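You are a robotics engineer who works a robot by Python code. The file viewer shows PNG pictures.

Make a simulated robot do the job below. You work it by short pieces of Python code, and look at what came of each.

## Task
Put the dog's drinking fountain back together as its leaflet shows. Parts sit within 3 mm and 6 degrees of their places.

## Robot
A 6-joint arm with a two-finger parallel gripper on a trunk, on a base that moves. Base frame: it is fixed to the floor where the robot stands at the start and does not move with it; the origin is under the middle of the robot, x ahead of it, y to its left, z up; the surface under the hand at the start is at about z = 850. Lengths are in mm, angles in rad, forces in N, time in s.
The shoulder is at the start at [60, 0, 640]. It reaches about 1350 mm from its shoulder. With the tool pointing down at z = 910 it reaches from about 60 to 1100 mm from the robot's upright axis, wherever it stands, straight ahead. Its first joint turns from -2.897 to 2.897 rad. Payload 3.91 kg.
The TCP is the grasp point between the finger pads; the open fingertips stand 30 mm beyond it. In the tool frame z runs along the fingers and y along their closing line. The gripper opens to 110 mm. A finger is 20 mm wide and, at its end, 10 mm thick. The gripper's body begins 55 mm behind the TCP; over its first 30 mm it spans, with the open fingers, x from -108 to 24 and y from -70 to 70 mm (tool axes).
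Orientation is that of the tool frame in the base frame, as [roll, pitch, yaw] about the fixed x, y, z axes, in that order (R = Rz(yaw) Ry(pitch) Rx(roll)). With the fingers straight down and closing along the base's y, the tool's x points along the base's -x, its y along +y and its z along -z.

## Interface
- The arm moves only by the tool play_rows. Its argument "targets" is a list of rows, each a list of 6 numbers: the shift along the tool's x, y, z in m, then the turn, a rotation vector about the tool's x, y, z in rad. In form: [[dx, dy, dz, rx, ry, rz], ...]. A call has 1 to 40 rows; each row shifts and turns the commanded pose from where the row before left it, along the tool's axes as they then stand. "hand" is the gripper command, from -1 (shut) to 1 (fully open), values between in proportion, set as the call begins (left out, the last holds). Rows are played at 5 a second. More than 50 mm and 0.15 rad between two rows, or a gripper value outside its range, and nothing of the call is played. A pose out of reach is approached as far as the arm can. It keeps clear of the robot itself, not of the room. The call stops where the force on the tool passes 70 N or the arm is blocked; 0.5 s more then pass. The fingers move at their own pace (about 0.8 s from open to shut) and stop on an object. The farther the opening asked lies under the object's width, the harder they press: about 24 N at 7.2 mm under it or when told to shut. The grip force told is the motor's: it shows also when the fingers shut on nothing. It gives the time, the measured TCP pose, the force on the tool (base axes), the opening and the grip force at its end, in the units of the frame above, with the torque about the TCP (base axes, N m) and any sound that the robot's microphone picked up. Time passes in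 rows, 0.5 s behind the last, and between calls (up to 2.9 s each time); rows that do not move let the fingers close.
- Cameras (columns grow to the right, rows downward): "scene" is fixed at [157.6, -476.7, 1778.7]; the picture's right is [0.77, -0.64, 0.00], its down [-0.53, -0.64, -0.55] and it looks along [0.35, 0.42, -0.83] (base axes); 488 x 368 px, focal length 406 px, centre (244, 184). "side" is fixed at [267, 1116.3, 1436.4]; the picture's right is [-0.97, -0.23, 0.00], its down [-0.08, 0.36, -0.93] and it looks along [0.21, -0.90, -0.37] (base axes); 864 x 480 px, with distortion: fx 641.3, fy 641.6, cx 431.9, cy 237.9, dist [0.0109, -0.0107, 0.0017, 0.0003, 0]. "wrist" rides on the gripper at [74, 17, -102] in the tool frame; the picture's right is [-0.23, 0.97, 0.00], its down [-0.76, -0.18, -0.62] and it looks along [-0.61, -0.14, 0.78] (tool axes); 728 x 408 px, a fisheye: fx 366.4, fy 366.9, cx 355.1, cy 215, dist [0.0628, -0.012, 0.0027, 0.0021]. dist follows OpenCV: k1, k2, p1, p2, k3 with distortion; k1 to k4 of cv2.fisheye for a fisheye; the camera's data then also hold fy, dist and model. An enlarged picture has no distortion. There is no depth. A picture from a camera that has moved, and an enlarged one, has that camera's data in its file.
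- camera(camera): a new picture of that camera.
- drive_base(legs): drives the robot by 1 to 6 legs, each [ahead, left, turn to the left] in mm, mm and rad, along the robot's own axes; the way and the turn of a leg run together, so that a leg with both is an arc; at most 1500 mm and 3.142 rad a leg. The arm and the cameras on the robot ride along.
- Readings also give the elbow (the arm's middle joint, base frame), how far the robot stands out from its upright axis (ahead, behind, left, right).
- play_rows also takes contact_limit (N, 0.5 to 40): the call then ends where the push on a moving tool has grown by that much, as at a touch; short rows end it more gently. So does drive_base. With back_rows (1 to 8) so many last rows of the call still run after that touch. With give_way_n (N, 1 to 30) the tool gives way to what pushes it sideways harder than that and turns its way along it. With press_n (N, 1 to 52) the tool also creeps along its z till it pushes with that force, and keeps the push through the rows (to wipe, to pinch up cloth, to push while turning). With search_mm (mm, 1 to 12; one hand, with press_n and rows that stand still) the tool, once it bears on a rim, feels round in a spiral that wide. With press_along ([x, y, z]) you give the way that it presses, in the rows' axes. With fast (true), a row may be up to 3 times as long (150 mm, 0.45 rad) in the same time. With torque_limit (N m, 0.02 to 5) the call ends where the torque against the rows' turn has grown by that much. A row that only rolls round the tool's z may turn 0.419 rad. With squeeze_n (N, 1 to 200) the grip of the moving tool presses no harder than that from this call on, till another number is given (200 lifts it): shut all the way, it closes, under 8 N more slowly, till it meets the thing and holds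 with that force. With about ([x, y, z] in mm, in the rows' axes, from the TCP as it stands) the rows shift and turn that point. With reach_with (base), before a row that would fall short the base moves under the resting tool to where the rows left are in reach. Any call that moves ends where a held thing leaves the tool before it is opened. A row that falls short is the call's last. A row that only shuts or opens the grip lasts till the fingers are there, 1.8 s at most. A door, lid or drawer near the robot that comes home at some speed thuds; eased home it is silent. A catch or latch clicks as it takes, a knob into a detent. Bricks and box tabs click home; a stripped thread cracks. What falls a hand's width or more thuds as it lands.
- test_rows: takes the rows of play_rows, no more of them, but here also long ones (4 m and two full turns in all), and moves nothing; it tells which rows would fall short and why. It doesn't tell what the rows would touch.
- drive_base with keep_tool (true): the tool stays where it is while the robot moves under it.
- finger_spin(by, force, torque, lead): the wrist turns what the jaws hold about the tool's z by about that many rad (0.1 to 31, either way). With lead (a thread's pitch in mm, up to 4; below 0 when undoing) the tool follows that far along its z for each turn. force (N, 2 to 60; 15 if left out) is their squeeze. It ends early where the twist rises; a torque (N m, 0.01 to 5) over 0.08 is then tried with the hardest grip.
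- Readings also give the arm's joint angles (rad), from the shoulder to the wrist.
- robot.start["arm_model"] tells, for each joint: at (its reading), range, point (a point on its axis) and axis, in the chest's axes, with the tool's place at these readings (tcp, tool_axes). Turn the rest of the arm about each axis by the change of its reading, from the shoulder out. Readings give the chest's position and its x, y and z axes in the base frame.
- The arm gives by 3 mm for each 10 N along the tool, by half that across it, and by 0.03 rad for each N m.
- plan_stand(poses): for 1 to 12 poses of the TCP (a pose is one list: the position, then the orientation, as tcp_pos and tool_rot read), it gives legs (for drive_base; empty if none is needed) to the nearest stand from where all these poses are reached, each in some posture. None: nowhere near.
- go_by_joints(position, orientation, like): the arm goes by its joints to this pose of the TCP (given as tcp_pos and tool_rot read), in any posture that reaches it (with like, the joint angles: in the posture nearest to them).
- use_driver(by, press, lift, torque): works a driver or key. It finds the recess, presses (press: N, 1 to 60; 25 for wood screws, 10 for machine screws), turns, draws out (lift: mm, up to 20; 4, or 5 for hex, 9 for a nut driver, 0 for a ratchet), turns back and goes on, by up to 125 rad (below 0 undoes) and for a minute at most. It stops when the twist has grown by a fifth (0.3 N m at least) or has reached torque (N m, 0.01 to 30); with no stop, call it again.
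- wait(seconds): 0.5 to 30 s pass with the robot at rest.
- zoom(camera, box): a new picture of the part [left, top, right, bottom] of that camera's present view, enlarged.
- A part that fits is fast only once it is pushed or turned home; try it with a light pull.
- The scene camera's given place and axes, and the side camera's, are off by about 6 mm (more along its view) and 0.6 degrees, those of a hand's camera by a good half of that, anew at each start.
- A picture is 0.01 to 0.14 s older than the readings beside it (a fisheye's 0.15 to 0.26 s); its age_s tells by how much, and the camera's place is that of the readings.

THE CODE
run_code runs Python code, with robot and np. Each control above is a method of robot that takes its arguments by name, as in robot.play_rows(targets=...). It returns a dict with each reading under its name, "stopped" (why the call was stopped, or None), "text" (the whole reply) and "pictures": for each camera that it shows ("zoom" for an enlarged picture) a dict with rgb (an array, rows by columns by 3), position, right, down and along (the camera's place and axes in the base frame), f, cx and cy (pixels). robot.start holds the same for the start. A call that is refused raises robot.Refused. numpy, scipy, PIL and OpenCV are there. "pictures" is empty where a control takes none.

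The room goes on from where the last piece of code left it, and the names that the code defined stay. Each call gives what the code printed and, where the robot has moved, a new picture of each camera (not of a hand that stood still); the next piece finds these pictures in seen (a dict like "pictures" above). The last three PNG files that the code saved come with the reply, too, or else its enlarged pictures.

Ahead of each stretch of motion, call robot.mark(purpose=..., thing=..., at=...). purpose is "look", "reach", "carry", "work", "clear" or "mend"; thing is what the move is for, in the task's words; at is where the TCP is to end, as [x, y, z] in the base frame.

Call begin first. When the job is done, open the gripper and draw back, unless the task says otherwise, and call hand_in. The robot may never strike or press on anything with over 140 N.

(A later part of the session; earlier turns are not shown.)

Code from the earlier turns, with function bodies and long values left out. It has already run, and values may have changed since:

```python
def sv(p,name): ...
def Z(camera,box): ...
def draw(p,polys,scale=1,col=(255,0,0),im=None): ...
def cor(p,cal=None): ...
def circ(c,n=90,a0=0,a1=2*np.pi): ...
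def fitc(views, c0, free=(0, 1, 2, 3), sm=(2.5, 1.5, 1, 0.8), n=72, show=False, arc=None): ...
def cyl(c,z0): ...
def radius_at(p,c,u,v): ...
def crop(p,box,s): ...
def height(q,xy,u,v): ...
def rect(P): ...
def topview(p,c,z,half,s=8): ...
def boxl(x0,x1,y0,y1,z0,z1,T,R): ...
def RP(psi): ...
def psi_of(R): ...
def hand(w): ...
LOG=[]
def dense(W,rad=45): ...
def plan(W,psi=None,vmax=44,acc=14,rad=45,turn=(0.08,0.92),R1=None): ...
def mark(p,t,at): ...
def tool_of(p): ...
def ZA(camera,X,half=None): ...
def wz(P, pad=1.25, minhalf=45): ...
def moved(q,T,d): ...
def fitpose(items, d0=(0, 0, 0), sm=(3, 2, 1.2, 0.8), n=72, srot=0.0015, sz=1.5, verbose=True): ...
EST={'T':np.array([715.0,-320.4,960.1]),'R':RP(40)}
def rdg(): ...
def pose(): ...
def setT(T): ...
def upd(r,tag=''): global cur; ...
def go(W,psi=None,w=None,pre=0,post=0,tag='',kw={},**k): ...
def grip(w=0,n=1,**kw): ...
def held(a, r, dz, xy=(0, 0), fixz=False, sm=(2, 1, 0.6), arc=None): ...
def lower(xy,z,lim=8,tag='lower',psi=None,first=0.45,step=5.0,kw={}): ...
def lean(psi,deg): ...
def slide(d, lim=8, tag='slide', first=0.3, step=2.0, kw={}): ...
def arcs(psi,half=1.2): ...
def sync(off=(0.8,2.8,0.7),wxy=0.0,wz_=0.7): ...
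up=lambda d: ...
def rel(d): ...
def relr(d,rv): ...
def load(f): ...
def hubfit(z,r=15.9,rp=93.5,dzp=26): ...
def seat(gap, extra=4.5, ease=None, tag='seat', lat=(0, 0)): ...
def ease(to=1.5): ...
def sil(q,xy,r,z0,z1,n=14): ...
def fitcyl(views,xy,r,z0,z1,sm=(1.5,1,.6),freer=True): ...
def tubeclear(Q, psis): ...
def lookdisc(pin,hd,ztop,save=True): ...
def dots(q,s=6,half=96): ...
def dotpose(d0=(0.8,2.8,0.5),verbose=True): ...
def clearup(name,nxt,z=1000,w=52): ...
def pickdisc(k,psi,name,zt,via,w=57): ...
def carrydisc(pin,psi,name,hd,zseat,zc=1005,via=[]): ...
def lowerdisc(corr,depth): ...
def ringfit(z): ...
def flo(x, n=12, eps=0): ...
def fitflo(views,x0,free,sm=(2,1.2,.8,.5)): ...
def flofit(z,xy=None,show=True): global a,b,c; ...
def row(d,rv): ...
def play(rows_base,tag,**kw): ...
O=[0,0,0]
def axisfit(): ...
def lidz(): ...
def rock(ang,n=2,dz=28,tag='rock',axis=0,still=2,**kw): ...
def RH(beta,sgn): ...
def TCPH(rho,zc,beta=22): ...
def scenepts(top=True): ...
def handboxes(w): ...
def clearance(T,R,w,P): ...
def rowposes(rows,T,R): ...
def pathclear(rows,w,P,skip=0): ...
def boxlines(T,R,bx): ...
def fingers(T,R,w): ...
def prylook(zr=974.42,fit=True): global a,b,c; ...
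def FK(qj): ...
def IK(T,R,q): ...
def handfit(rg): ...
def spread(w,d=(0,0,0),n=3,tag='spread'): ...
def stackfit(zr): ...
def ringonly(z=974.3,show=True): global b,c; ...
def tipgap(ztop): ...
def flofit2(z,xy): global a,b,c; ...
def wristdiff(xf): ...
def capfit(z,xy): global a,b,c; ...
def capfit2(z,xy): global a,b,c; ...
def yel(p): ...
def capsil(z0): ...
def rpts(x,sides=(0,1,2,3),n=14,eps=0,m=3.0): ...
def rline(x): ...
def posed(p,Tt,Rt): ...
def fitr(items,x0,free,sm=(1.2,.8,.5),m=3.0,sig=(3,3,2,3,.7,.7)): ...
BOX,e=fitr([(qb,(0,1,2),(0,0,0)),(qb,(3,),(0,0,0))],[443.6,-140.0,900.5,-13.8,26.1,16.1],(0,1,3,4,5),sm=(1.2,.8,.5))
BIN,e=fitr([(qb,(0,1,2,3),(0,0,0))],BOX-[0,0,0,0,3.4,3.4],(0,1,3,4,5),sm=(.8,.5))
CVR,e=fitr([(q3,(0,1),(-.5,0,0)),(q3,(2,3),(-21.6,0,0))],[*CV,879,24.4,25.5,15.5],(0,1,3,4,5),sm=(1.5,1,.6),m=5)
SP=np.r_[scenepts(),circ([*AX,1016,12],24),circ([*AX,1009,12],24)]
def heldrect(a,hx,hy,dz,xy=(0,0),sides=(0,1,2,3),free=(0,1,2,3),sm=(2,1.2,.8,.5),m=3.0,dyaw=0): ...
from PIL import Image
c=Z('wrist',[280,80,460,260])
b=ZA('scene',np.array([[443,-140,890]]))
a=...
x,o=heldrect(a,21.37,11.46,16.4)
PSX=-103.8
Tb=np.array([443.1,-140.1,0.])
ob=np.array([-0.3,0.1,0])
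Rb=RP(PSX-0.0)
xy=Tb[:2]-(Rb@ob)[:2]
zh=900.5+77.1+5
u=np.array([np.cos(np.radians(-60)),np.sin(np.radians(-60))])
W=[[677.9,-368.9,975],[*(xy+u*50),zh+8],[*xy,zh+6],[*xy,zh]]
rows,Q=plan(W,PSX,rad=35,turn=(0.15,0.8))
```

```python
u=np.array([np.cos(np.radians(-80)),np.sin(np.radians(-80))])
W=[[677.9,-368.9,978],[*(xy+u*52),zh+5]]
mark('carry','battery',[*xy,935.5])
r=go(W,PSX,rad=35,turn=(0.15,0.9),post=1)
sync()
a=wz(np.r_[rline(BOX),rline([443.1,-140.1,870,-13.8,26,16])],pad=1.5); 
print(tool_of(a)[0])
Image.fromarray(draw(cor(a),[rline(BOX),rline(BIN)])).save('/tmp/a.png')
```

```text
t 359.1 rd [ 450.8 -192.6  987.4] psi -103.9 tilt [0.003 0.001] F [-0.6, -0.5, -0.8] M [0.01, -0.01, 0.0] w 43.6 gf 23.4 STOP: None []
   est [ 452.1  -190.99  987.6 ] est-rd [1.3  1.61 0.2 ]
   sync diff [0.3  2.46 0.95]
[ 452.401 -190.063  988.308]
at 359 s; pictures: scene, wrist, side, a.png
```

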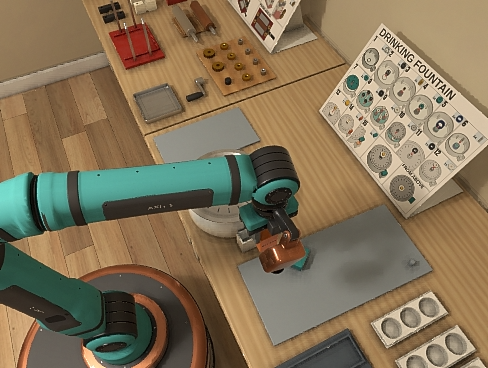

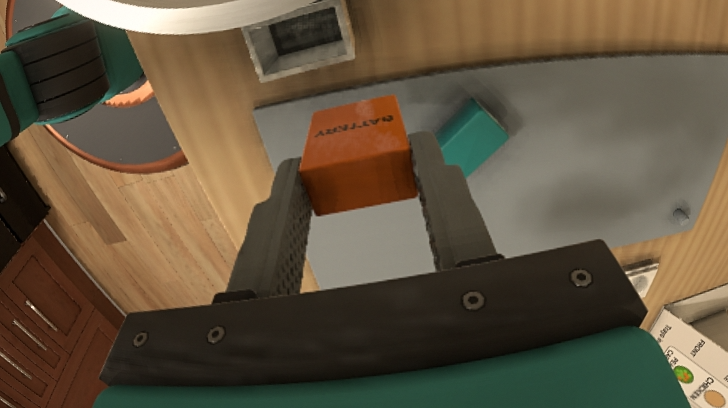

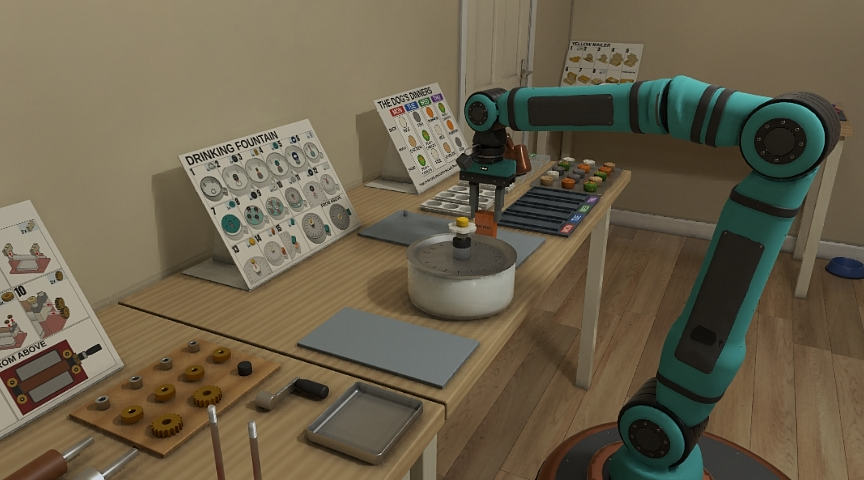

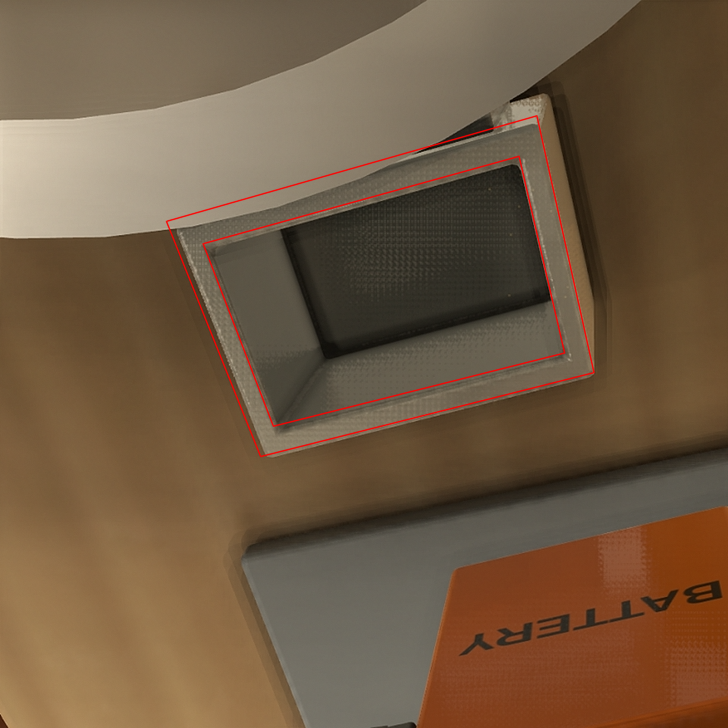

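```python
T,R=tool_of(a); print(T,psi_of(R))
x0=np.array([443.1,-140.6,899.5,-13.8,26.3,16.3])
for z in (898,899.5,901):
    x0[2]=z
    xo,e=fitr([(cor(a),(0,(1,-1,-0.3),2,3),(0,0,0))],x0,(0,1,3,4,5),sm=(1.5,1.0,.6))
    xi0=xo.copy(); xi0[4:]=[22.7,12.6]
    xi,e2=fitr([(cor(a),(0,1,2,3),(0,0,0))],xi0,(0,1,3,4,5),sm=(1.0,.6))
    print(z,xo.round(2),e,xi.round(2),e2,'tool',(R.T@(xo[:3]-T)).round(2),(R.T@(xi[:3]-T)).round(2))
    if z==899.5: XO,XI=xo,xi
Image.fromarray(draw(cor(a),[rline(XO),rline(XI)])).save('/tmp/a.png')
b=Z('wrist',[280,80,460,260]); x,o=heldrect(b,21.37,11.46,17.1)
Image.fromarray(draw(cor(b),[rline(x),rline(x+[0,0,-60,0,0,0]),rline(x+[0,0,-60,0,.6,.5])])).save('/tmp/b.png')
PRE=a; PREW=seen['wrist']
```

```text
[ 452.401 -190.063  988.308] -103.85522361912486
898 [ 442.86 -140.96  898.    -13.65   26.4    16.57] (0.02, 50, 56) [ 442.6  -141.23  898.    -13.67   22.64   12.72] (0.02, 42, 56) tool [ 45.2  -21.16  90.37] [ 44.87 -21.34  90.37]
899.5 [ 443.2  -140.79  899.5   -13.65   26.2    16.44] (0.02, 50, 56) [ 442.95 -141.06  899.5   -13.65   22.46   12.63] (0.02, 42, 56) tool [ 45.45 -20.86  88.87] [ 45.12 -21.05  88.87]
901 [ 443.54 -140.62  901.    -13.66   26.     16.31] (0.02, 49, 55) [ 442.96 -140.98  901.    -13.59   22.59   12.69] (0.03, 46, 56) tool [ 45.7  -20.57  87.37] [ 45.21 -21.06  87.37]
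in tool [-0.28  0.18 16.89] yaw rel 0.24 [21.37 11.46] (0.08, 55, 56)
at 359 s; pictures: a.png, b.png
```

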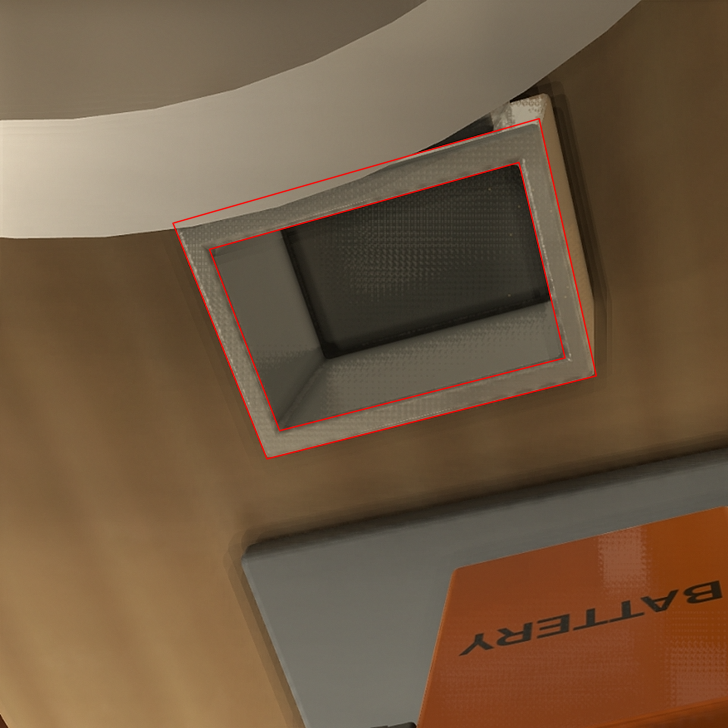

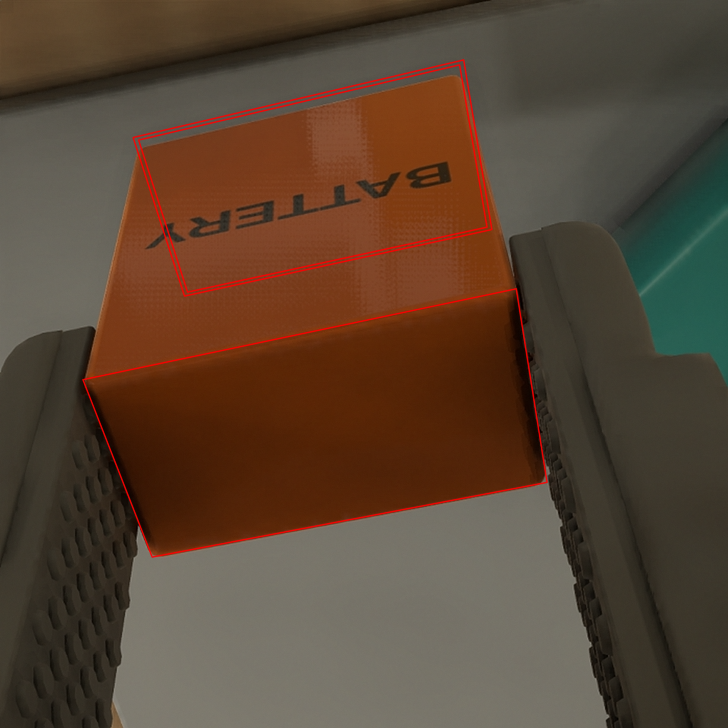

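```python
print(tool_of(c)[0])
for H in (54,55,56,57,58,60):
    zt=857.4+H
    x,e=fitr([(cor(c),(0,1,2,3),(0,0,0))],[677.6,-368.8-(60-H)*0.6,zt,6.5,21.4*(1+(60-H)/119),11.5*(1+(60-H)/119)],(0,1,3,4,5),sm=(2,1.2,.8,.5),sig=(4,4,2,3,1,1))
    xb=x.copy(); xb[2]=857.4
    y,e2=fitr([(cor(c),(1,),(0,0,0))],xb,(5,),sm=(2,1.2,.8,.5),sig=(4,4,2,3,1,3))
    print(H,x.round(2),e,'bottom hy',y[5].round(2),e2)
s=ZA('side',np.array([[452,-190,945]]),half=None); 
Tn=tool_of(b)[0]
xs=np.array([452.3,-190.3,Tn[2]-16.9,-13.7,21.4,11.5])
Image.fromarray(draw(cor(s),[rline(xs),rline(xs+[0,0,-60,0,0,0])])).save('/tmp/a.png')
```

```text
[ 677.624 -371.162  932.631]
54 [ 677.59 -374.04  911.4     6.9    22.48   12.4 ] (0.02, 53, 55) bottom hy 13.92 (0.01, 14, 14)
55 [ 677.65 -373.38  912.4     6.89   22.29   12.31] (0.01, 53, 55) bottom hy 13.27 (0.01, 14, 14)
56 [ 677.71 -372.72  913.4     6.9    22.11   12.2 ] (0.01, 53, 55) bottom hy 12.63 (0.01, 14, 14)
57 [ 677.77 -372.06  914.4     6.89   21.93   12.1 ] (0.02, 53, 55) bottom hy 11.98 (0.01, 14, 14)
58 [ 677.83 -371.39  915.4     6.89   21.74   12.  ] (0.01, 53, 54) bottom hy 11.32 (0.01, 14, 14)
60 [ 677.95 -370.07  917.4     6.89   21.38   11.79] (0.01, 53, 55) bottom hy 10.02 (0.01, 14, 14)
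at 359 s; pictures: a.png
```

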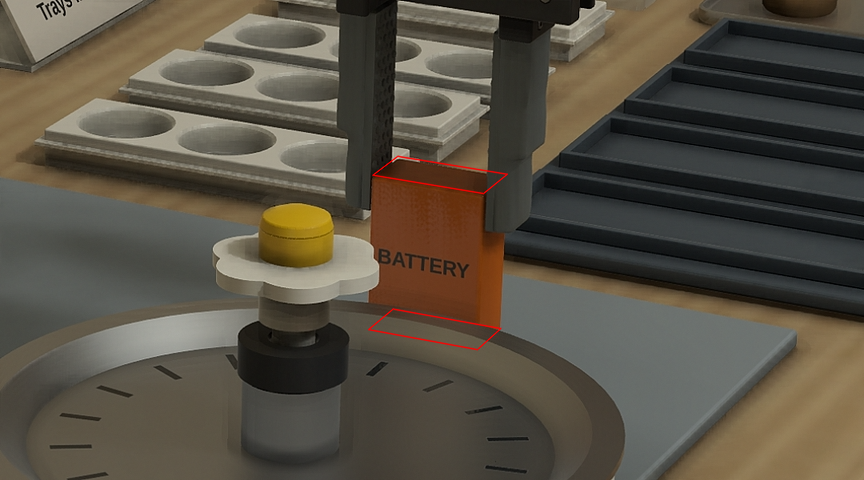

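```python
T,R=tool_of(b)
for dz,H in ((18.5,57),(19.2,57.3),(20,57.5)):
    k=(102+dz)/(102+18.2)
    x=np.array([*(T+R@[-1.5,0,dz]),psi_of(R)+90,21.93*k,11.9*k])
    x,e=fitr([(cor(b),(0,1,2,3),(0,0,0))],x,(0,1,3,4,5),sm=(2,1.2,.8,.5),sig=(4,4,2,3,1,1))
    xb=x.copy(); xb[2]-=H
    y,e2=fitr([(cor(b),(1,),(0,0,0))],xb,(5,),sm=(2,1.2,.8,.5),sig=(4,4,2,3,1,3))
    print(dz,H,(R.T@(x[:3]-T)).round(2),x[3:].round(2),e,'bottom hy',y[5].round(2),'front x',(R.T@(x[:3]-T))[0]+y[5])
Image.fromarray(draw(cor(b),[rline(x),rline(y)])).save('/tmp/b.png')
```

```text
18.5 57 [-1.37 -0.04 18.5 ] [-13.58  21.62  11.73] (0.01, 53, 56) bottom hy 11.92 front x 10.549558437066649
19.2 57.3 [-1.83 -0.14 19.2 ] [-13.59  21.75  11.8 ] (0.02, 53, 56) bottom hy 12.01 front x 10.174182398969009
20 57.5 [-2.35 -0.25 20.  ] [-13.58  21.89  11.88] (0.02, 52, 56) bottom hy 12.15 front x 9.797998979392899
at 359 s; pictures: b.png
```

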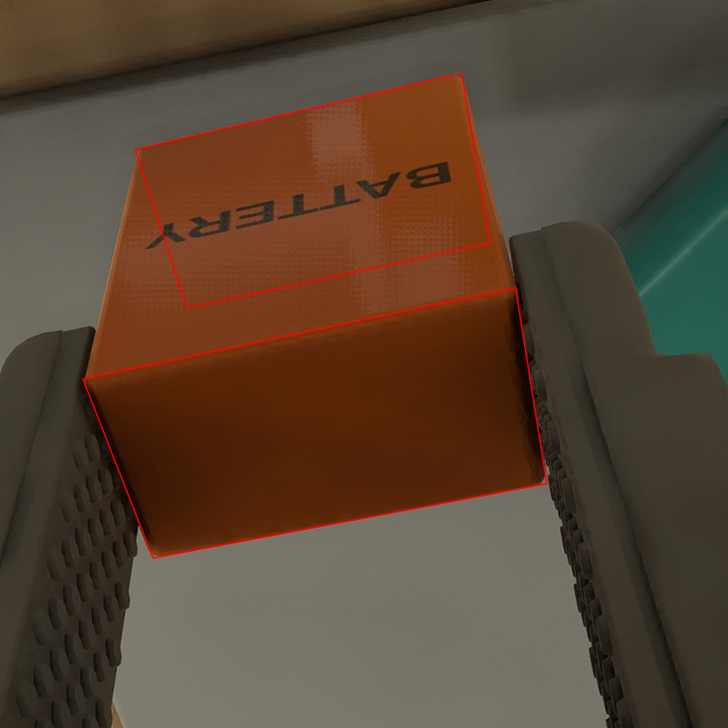

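```python
PRE2=Z('wrist',[90,0,390,150]); PREM=Z('wrist',[220,60,380,220])
T,R=tool_of(PRE)
d=R@np.array([46.95,-20.85,0]); d[2]=0
T0=EST['T'].copy(); print(d,T0, rdg()[0])
W=[T0+d*0.85+[0,0,-2],T0+d+[0,0,-8.3]]
r=go(W,rad=15,post=2,vmax=30,acc=9)
a=Z('wrist',[250,20,470,240]); print(tool_of(a)[0]-T, psi_of(tool_of(a)[1]))
Image.fromarray(draw(cor(a),[rline(XO),rline(XI)])).save('/tmp/a.png')
s=ZA('scene',np.array([[443,-140,905]])); Image.fromarray(draw(cor(s),[rline(XO)])).save('/tmp/b.png')
```

```text
[-9.    50.577  0.   ] [ 452.104 -190.995  988.268] [ 450.8 -192.6  987.4]
 t 360.7 rd [ 442.1 -143.1  978.8] psi -103.9 tilt [ 0.003 -0.001] F [-0.3, -0.3, -1.1] M [0.02, 0.01, -0.03] w 43.6 gf 23.8 STOP: None ['mean force: [0.0, 0.21, -1.18]']
   est [ 443.1  -140.42  979.97] est-rd [1.   2.68 1.17]
[-9.164 49.601 -9.18 ] -103.87545920909331
at 361 s; pictures: scene, wrist, side, a.png, b.png
```

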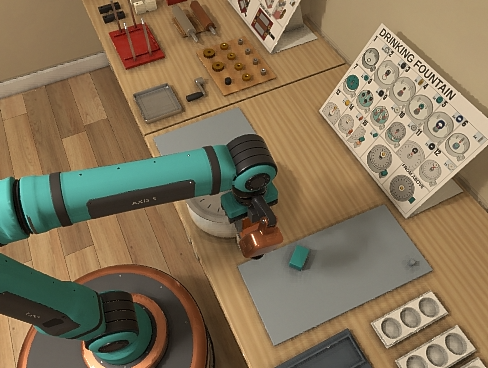

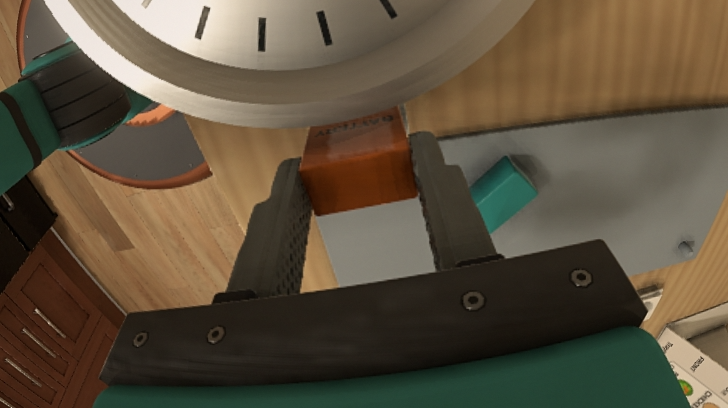

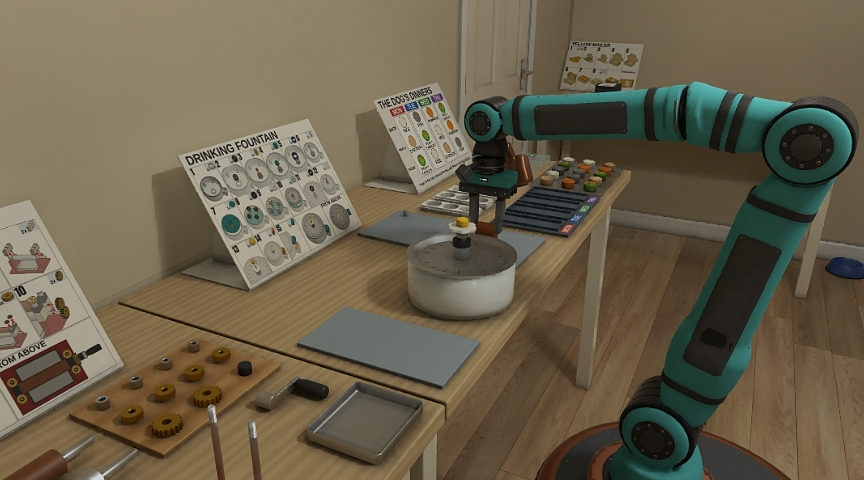

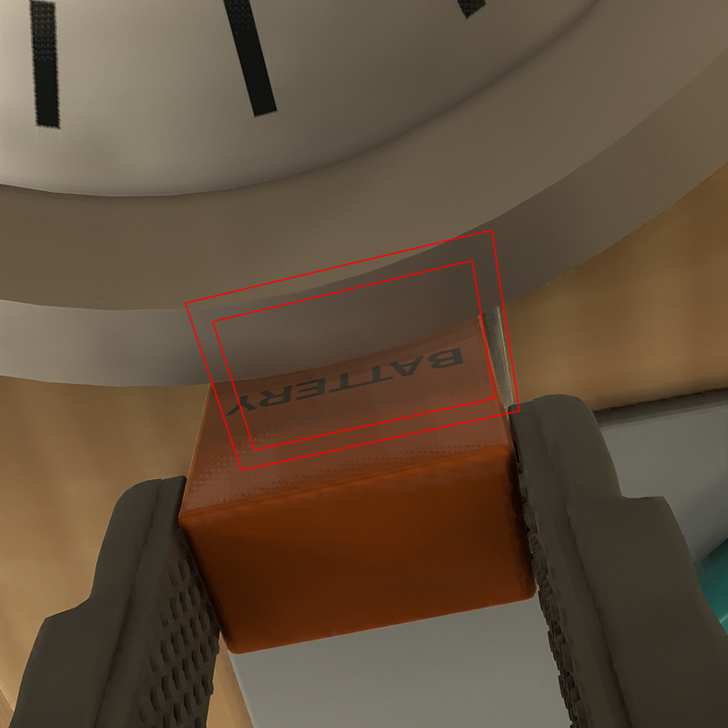

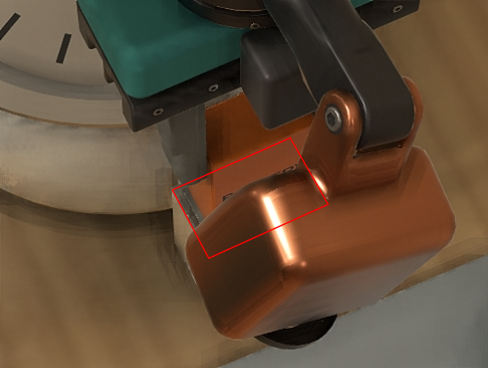

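```python
H1=Z('wrist',[150,0,470,160])
Image.fromarray(draw(cor(PRE2),[circ([474.1,-16.8,946],108.3)] if False else [])).save('/tmp/a.png')
sv(H1,'/tmp/b.png')
```

```text
at 361 s; pictures: a.png, b.png
```

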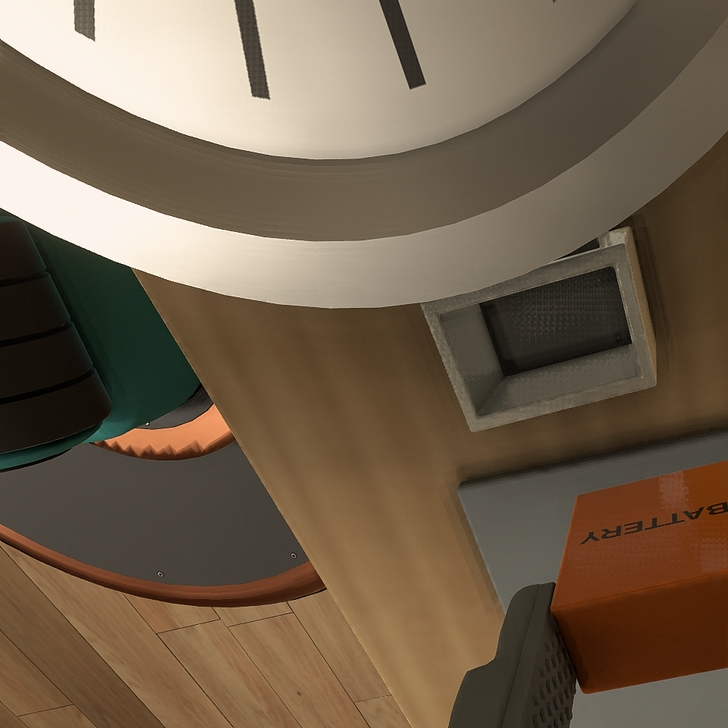

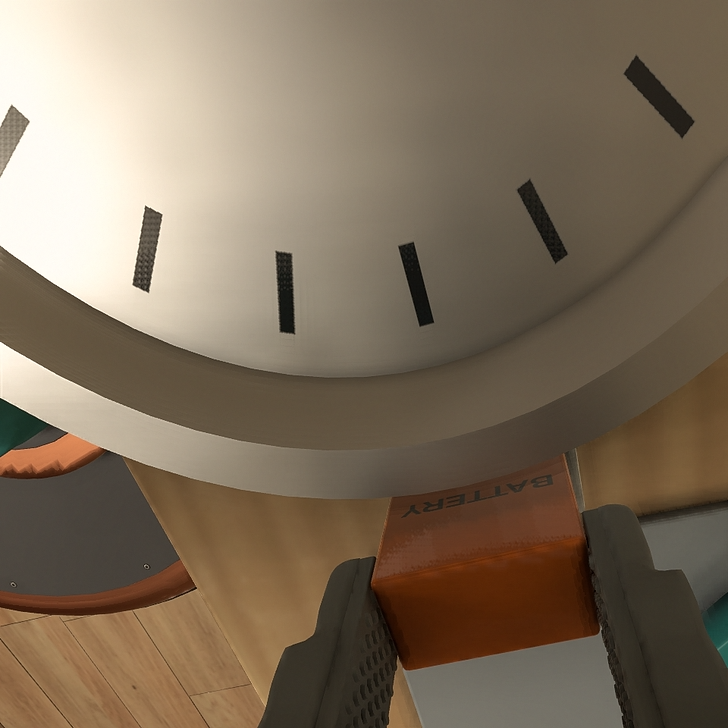

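```python
rad=np.radians
for z in (945,946,947):
    c1,e1=fitc([(PRE2,rad(-150),rad(-70))],[474.1,-16.8,z,108.3],free=(0,1))
    c2,e2=fitc([(H1,rad(-150),rad(-60))],[474.1,-16.8,z,108.3],free=(0,1))
    # box relative to rim in the first view
    T1,R1_=tool_of(PRE2); Tp,Rp=tool_of(PRE); bt=np.array([45.25,-20.95,88.87]); B1=T1+R1_@bt
    T2,R2=tool_of(H1); B2=B1+np.r_[c2[:2]-c1[:2],0]
    print(z,c1.round(2),e1,c2.round(2),e2,'box in tool',(R2.T@(B2-T2)).round(2),T1[2].round(2),T2[2].round(2))
c1,e1=fitc([(PRE2,rad(-150),rad(-70))],[474.1,-16.8,946,108.3],free=(0,1,2)); c2,e2=fitc([(H1,rad(-150),rad(-60))],[474.1,-16.8,946,108.3],free=(0,1,2)); print(c1,e1,c2,e2)
B2=B1+(c2-c1)[:3]; print('box in tool (z free)',(R2.T@(B2-T2)).round(2))
# box's +y end
T,R=tool_of(a); xe=XO.copy()
y,e=fitr([(cor(a),((0,-0.9,0.0),),(0,0,0))],XO,(4,),sm=(1.5,1,.6),sig=(4,4,2,3,3,3)); print('end',y[4]-XO[4],e,(R.T@(XO[:3]-T)).round(2))
```

```text
945 [473.36 -17.25 945.   108.3 ] (0.03, 61, 62) [473.24 -16.48 945.   108.3 ] (0.06, 60, 60) box in tool [ 0.13 -0.38 79.62] 988.31 979.13
946 [473.74 -17.23 946.   108.3 ] (0.06, 61, 62) [473.63 -16.12 946.   108.3 ] (0.08, 59, 59) box in tool [ 0.46 -0.45 79.63] 988.31 979.13
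947 [474.18 -17.25 947.   108.3 ] (0.08, 61, 61) [473.98 -15.75 947.   108.3 ] (0.11, 56, 59) box in tool [ 0.82 -0.63 79.63] 988.31 979.13
[473.074 -17.272 944.243 108.3  ] (0.03, 61, 62) [472.592 -17.196 943.182 108.3  ] (0.02, 60, 60)
box in tool (z free) [-0.62 -0.56 80.69]
end -0.7129466946142173 (0.01, 14, 14) [-0.38  0.01 79.63]
at 361 s; pictures: none, as the robot has not moved
```

```python
Rr=pose()[1]; lat=Rr@np.array([1.05,-0.5,0])
rows=[([lat[0],lat[1],-0.8],O),([0,0,-1.2],O),([0,0,-2],O),([0,0,-2],O),([0,0,-3],O)]+[([0,0,-4.5],O)]*7+[([0,0,-2],O)]*5
z0=rdg()[0][2]; T0=EST['T'].copy()
r=play(rows,'in',contact_limit=6)
EST['T']=np.array([T0[0]+lat[0],T0[1]+lat[1],T0[2]+rdg()[0][2]-z0]); print(EST['T'])
```

```text
in t 363.5 rd [ 442.1 -141.1  948.6] psi -103.9 tilt [0.004 0.003] F [1.2, 0.6, -5.2] M [0.03, -0.11, 0.03] w 43.6 gf 23.8 STOP: stopped in row 12: the force on the tool changed by as much as was asked; the commanded pose now lies on the row's line, as far along as the tool got ["stopped in row 12: the force on the tool changed by as much as was asked; the commanded pose now lies on the row's line, as far along as the tool got"]
[ 442.869 -139.279  949.768]
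at 364 s; pictures: scene, wrist, side
```

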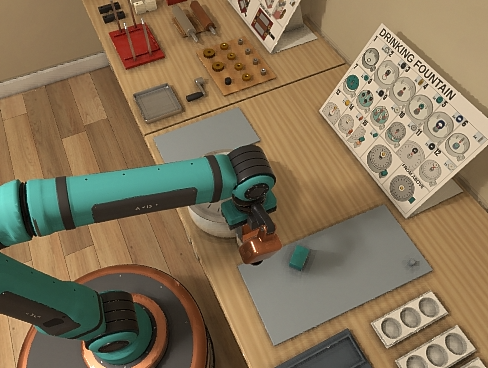

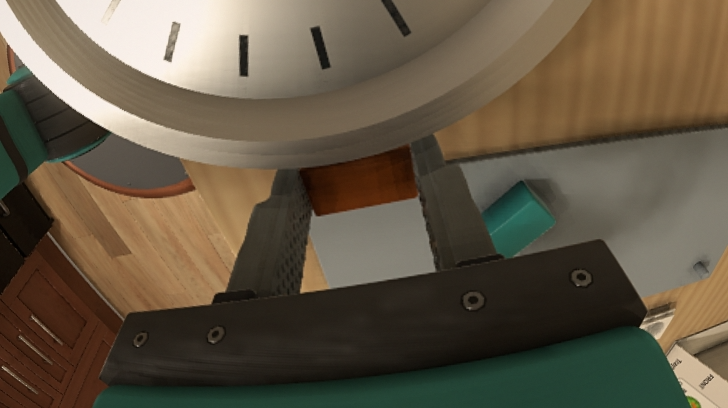

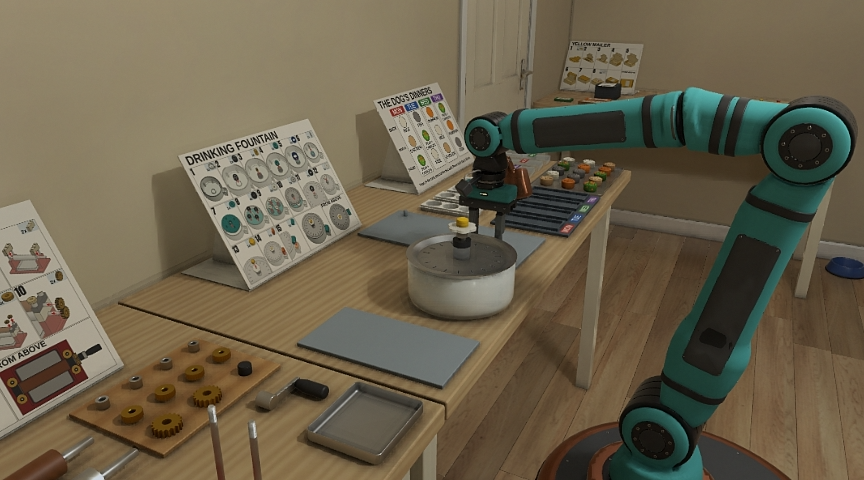

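```python
r=upd(robot.wait(seconds=0.5),'wait')
ims=[]
for z in (858,865,873):
    xx=XI.copy(); xx[2]=z
    ims.append(rline(xx))
im=cor(PRE); im=dict(im); im['rgb']=np.clip(PRE['rgb'].astype(float)*1.8,0,255)
Image.fromarray(draw(im,ims)).save('/tmp/a.png')
s=ZA('scene',np.array([[443,-140,905]])); Image.fromarray(draw(cor(s),[rline(XO)])).save('/tmp/b.png')
b=Z('wrist',[280,80,460,260]); sv(b,'/tmp/c.png')
x,o=heldrect(b,21.75,11.8,19.2,xy=(-1.8,-0.1),sides=(0,2,3),free=(0,1,3))
```

```text
wait t 364.0 rd [ 442.  -141.1  948.7] psi -103.8 tilt [0.006 0.001] F [1.7, 0.3, -6.0] M [0.09, -0.13, -0.01] w 43.6 gf 24.1 STOP: None ['mean force: [1.67, 0.74, -6.16]']
in tool [-1.82 -0.13 19.2 ] yaw rel 0.14 [21.75 11.8 ] (0.03, 40, 42)
at 364 s; pictures: scene, wrist, side, a.png, b.png, c.png
```

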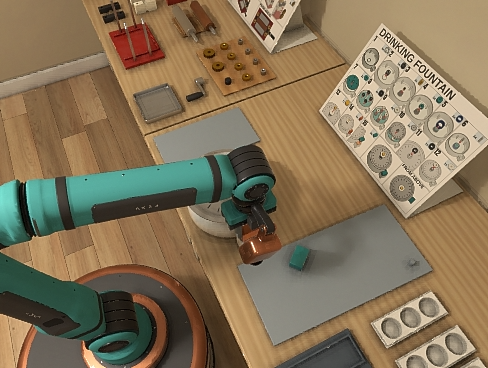

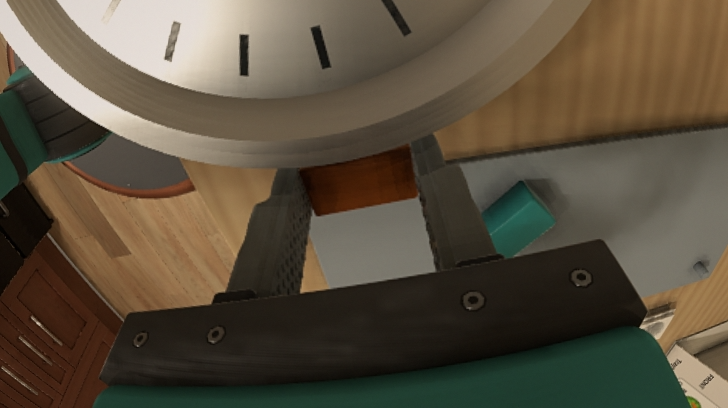

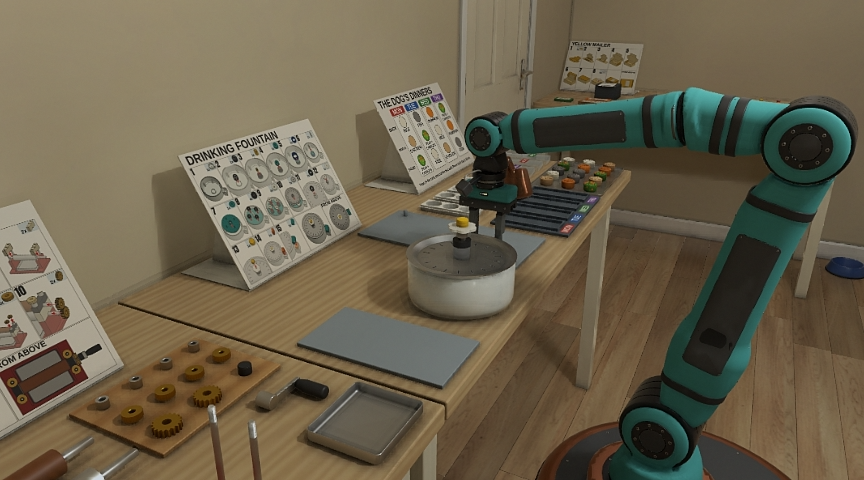

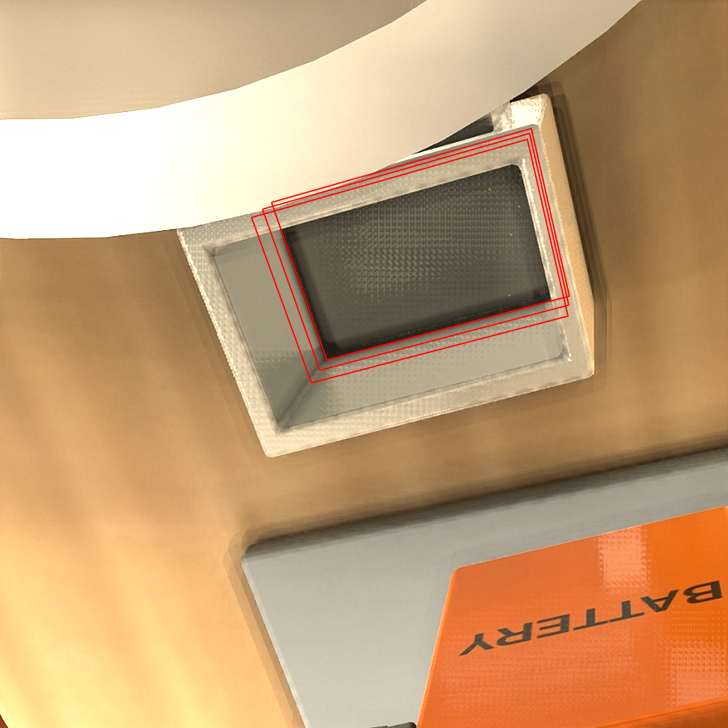

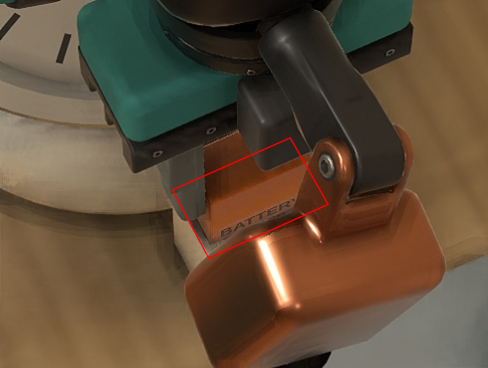

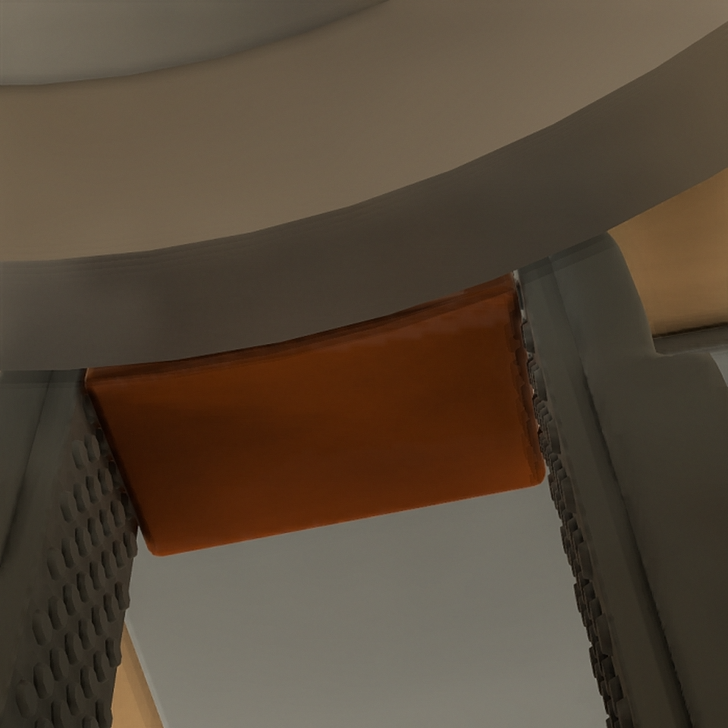

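```python
z0=rdg()[0][2]; T0=EST['T'].copy()
rows=[([0.25,0,-3],O)]*2+[([0,0,-2.5],O)]*2+[([0,0,-1.6],O)]*6
r=play(rows,'in2',contact_limit=12)
EST['T']=np.array([T0[0]+.5,T0[1],T0[2]+rdg()[0][2]-z0]); print(EST['T'])
```

```text
in2 t 365.4 rd [ 442.4 -141.9  948.3] psi -103.7 tilt [ 0.001 -0.002] F [-0.8, -0.8, -4.9] M [-0.08, 0.12, -0.06] w 43.6 gf 24.1 STOP: stopped in row 5: the force on the tool changed by as much as was asked; the commanded pose now lies on the row's line, as far along as the tool got ["stopped in row 5: the force on the tool changed by as much as was asked; the commanded pose now lies on the row's line, as far along as the tool got"]
[ 443.369 -139.279  949.368]
at 365 s; pictures: scene, wrist, side
```

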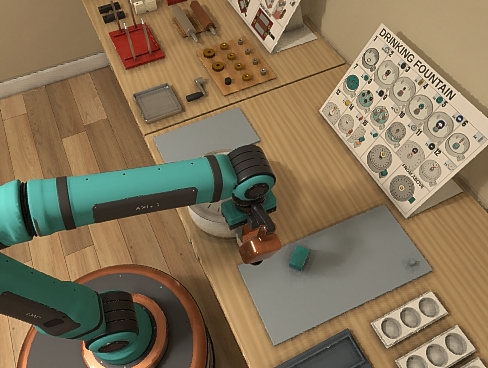

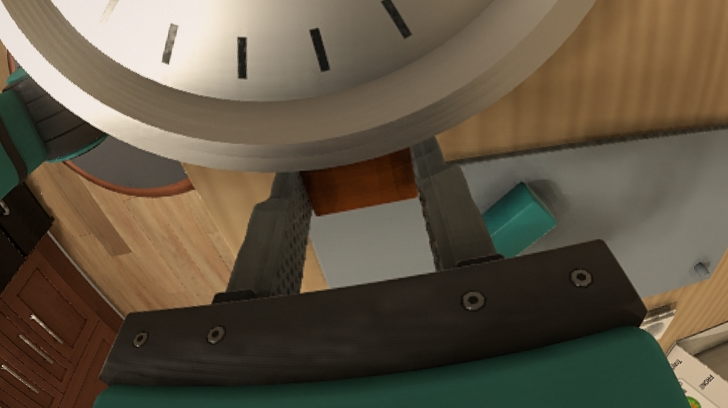

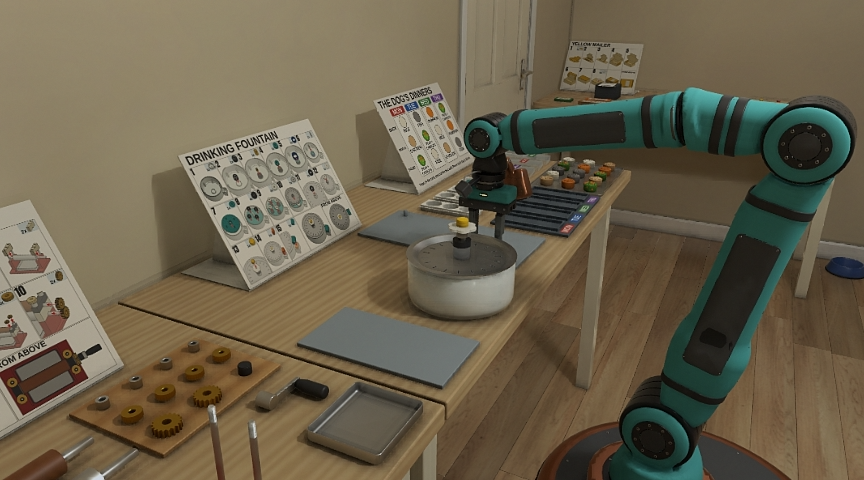

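```python
for t,l in LOG[-3:]: print(t,l['text'],'\n')
a1=Z('side',[280,215,330,255]); sv(a1,'/tmp/a.png')
a2=Z('scene',[345,118,385,148]); sv(a2,'/tmp/b.png')
s=ZA('scene',np.array([[504,-251,870]])); Image.fromarray(draw(cor(s),[rline(CVR),rline(CVR*[1,1,0,1,1,1]+[0,0,857.4,0,0,0])])).save('/tmp/c.png')
```

```text
in time: 363.5
tcp_pos: [442.1, -141.1, 948.6]
tool_rot: [3.138, -0.004, 1.329]
ft_force: [1.2, 0.6, -5.2]
moment: [0.03, -0.11, 0.03]
gripper_width: 43.6
gripper_force: 23.8
joint angles: [0.358, -0.316, 0.0, 2.086, 0.003, 1.368, 1.454]
elbow: [-76.3, 48.7, 1214.7]
joints allow a turn about the tool's z of: [1.396, -4.363]
robot x, y, heading: [-2.6, 1.2, -0.002]
stands out: [502.0, 305.0, 305.0, 305.0]
chest position: [61.1, 0.1, 639.0]
chest axes: [[1.0, 0.0, -0.0018], [0.0, 1.0, 0.0002], [0.0018, -0.0002, 1.0]]
stopped in row 12: the force on the tool changed by as much as was asked; the commanded pose now lies on the row's line, as far along as the tool got 

wait time: 364.0
tcp_pos: [442.0, -141.1, 948.7]
tool_rot: [3.136, -0.002, 1.33]
ft_force: [1.7, 0.3, -6.0]
mean force: [1.67, 0.74, -6.16]
moment: [0.09, -0.13, -0.01]
gripper_width: 43.6
gripper_force: 24.1
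joint angles: [0.36, -0.318, 0.0, 2.086, 0.003, 1.367, 1.452]
elbow: [-71.7, 51.9, 1221.2]
robot x, y, heading: [-2.6, 1.2, -0.002]
stands out: [502.0, 305.0, 305.0, 305.0]
chest position: [61.2, 0.1, 638.9]
chest axes: [[1.0, 0.0, -0.0018], [0.0, 1.0, 0.0002], [0.0018, -0.0002, 1.0]] 

in2 time: 365.4
tcp_pos: [442.4, -141.9, 948.3]
tool_rot: [3.14, 0.002, 1.331]
ft_force: [-0.8, -0.8, -4.9]
moment: [-0.08, 0.12, -0.06]
gripper_width: 43.6
gripper_force: 24.1
joint angles: [0.354, -0.316, 0.0, 2.087, -0.002, 1.367, 1.459]
elbow: [-70.7, 48.0, 1218.1]
joints allow a turn about the tool's z of: [1.396, -4.363]
robot x, y, heading: [-2.6, 1.2, -0.002]
stands out: [502.0, 305.0, 305.0, 305.0]
chest position: [61.0, -0.0, 639.0]
chest axes: [[1.0, 0.0, -0.0016], [0.0, 1.0, 0.0004], [0.0016, -0.0004, 1.0]]
stopped in row 5: the force on the tool changed by as much as was asked; the commanded pose now lies on the row's line, as far along as the tool got
at 365 s; pictures: a.png, b.png, c.png
```

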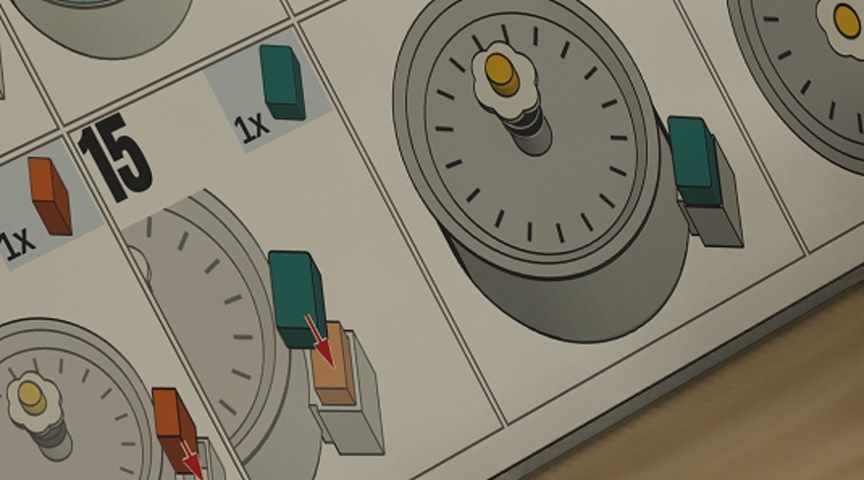

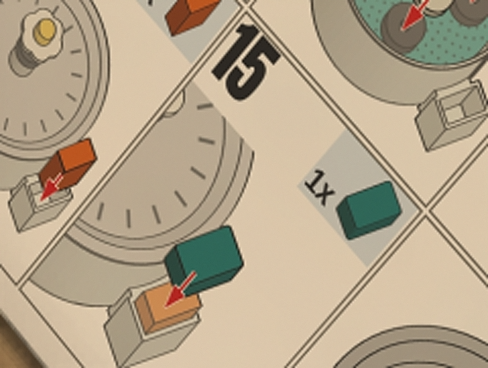

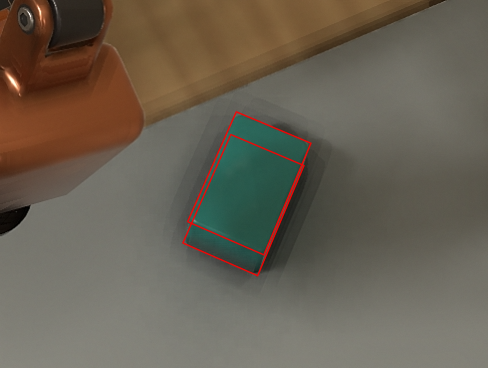

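```python
for i,(t,l) in enumerate(LOG):
    ex=[s for s in l['text'].split('\n') if 'sound' in s or 'heard' in s or 'snap' in s or 'click' in s]
    if l['stopped'] or ex: print(i,t,l['time'],l['tcp_pos'][2],l['ft_force'],l['gripper_width'],(l['stopped'] or '')[:18],ex)
s=ZA('side',np.array([[473,-17,900]])); sv(s,'/tmp/a.png')
s2=Z('scene',[232,215,272,255]); sv(s2,'/tmp/b.png')
```

```text
4 lower 13.6 905.9 [-0.4, -0.9, 1.6] 38.9 stopped in row 10: []
6 slide 16.9 899.9 [-0.8, 2.2, -0.3] 38.9 stopped in row 8:  []
12 slide 32.2 916.5 [2.3, 0.6, -0.1] 16.3 stopped in row 11: ['heard: snap']
17 slide 44.4 914.3 [-0.8, 2.0, -7.2] 38.9 stopped in row 10: ['heard: snap']
22 slide 59.6 910.8 [0.2, -0.2, 0.6] 57.1 stopped in row 12: []
27 slide 74.3 994.1 [0.0, 1.1, 0.8] 13.1 stopped in row 10: ['heard: snap, pop']
45 slide 103.6 929.3 [1.7, -0.2, 2.1] 2.0 stopped in row 7:  ['heard: snap']
67 slide 145.0 939.7 [0.9, -0.1, 2.0] 41.5 stopped in row 10: []
72 slide 156.6 941.9 [-0.1, 0.5, 0.3] 43.0 stopped in row 10: []
77 slide 169.0 942.2 [0.4, 0.9, 1.0] 42.1 stopped in row 10: []
82 slide 180.3 952.9 [1.7, 0.3, 0.3] 42.7 stopped in row 7:  []
87 slide 192.0 952.9 [0.5, -0.6, 0.7] 41.8 stopped in row 8:  []
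92 slide 203.0 952.8 [-0.4, -0.1, 0.3] 42.8 stopped in row 8:  []
97 slide 213.4 952.7 [0.1, 0.3, 0.4] 41.0 stopped in row 8:  []
103 slide 228.6 976.7 [0.7, -0.2, -1.3] 31.4 stopped in row 14: []
113 seat 247.7 993.0 [0.5, 0.3, 15.6] 33.6  ['heard: snap']
122 seat 263.7 1022.9 [-1.6, -1.8, 8.6] 51.2  ['heard: pop, snap']
141 spread 290.8 980.1 [2.0, -1.1, 7.3] 47.2  ['heard: pop, pop']
153 push via ring 313.0 994.0 [-0.2, -0.5, 18.0] 33.7  ['heard: snap']
158 press tube 319.9 1025.7 [0.4, -0.2, 12.5] 0.0  ['heard: snap']
168 press flower 334.8 1043.2 [1.1, -0.1, 8.4] 0.2  ['heard: snap']
177 press cap 348.3 1048.7 [-0.5, 0.0, 15.2] 0.0  ['heard: snap']
183 in 363.5 948.6 [1.2, 0.6, -5.2] 43.6 stopped in row 12: []
185 in2 365.4 948.3 [-0.8, -0.8, -4.9] 43.6 stopped in row 5:  []
at 365 s; pictures: a.png, b.png
```

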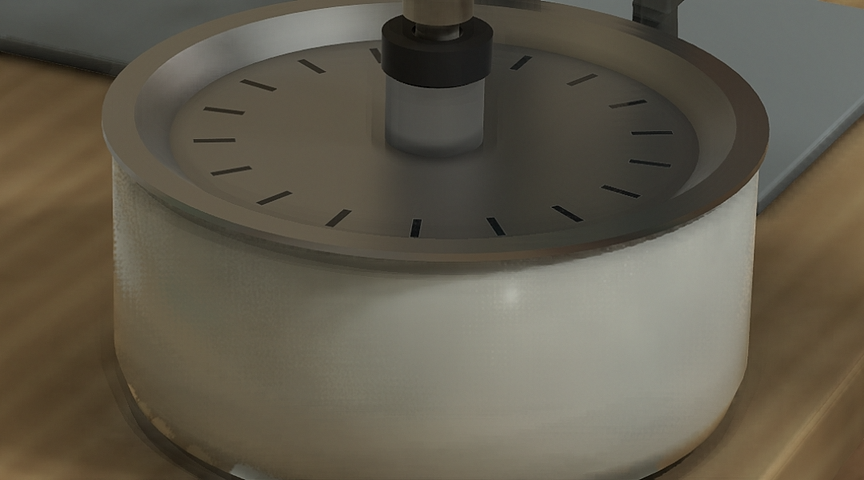

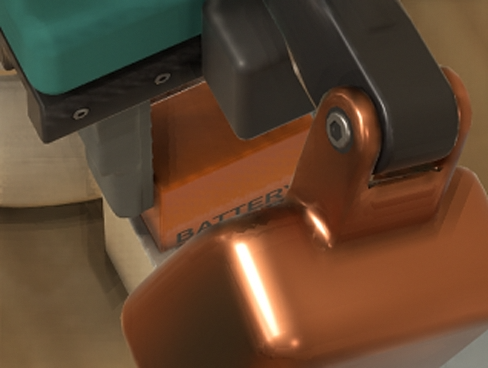

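```python
mark('work','battery',[443.1,-140.1,950])
r=grip(58,n=3)
b=Z('wrist',[280,80,460,260]); sv(b,'/tmp/a.png')
s2=Z('scene',[232,215,272,255]); sv(s2,'/tmp/b.png')
```

```text
grip t 366.4 rd [ 440.5 -141.2  948.8] psi -103.7 tilt [-0.001 -0.002] F [1.0, 1.0, -0.7] M [0.03, 0.04, 0.05] w 58.4 gf 0.0 STOP: None ['mean force: [-0.04, -0.53, -0.95]']
at 366 s; pictures: scene, wrist, side, a.png, b.png
```

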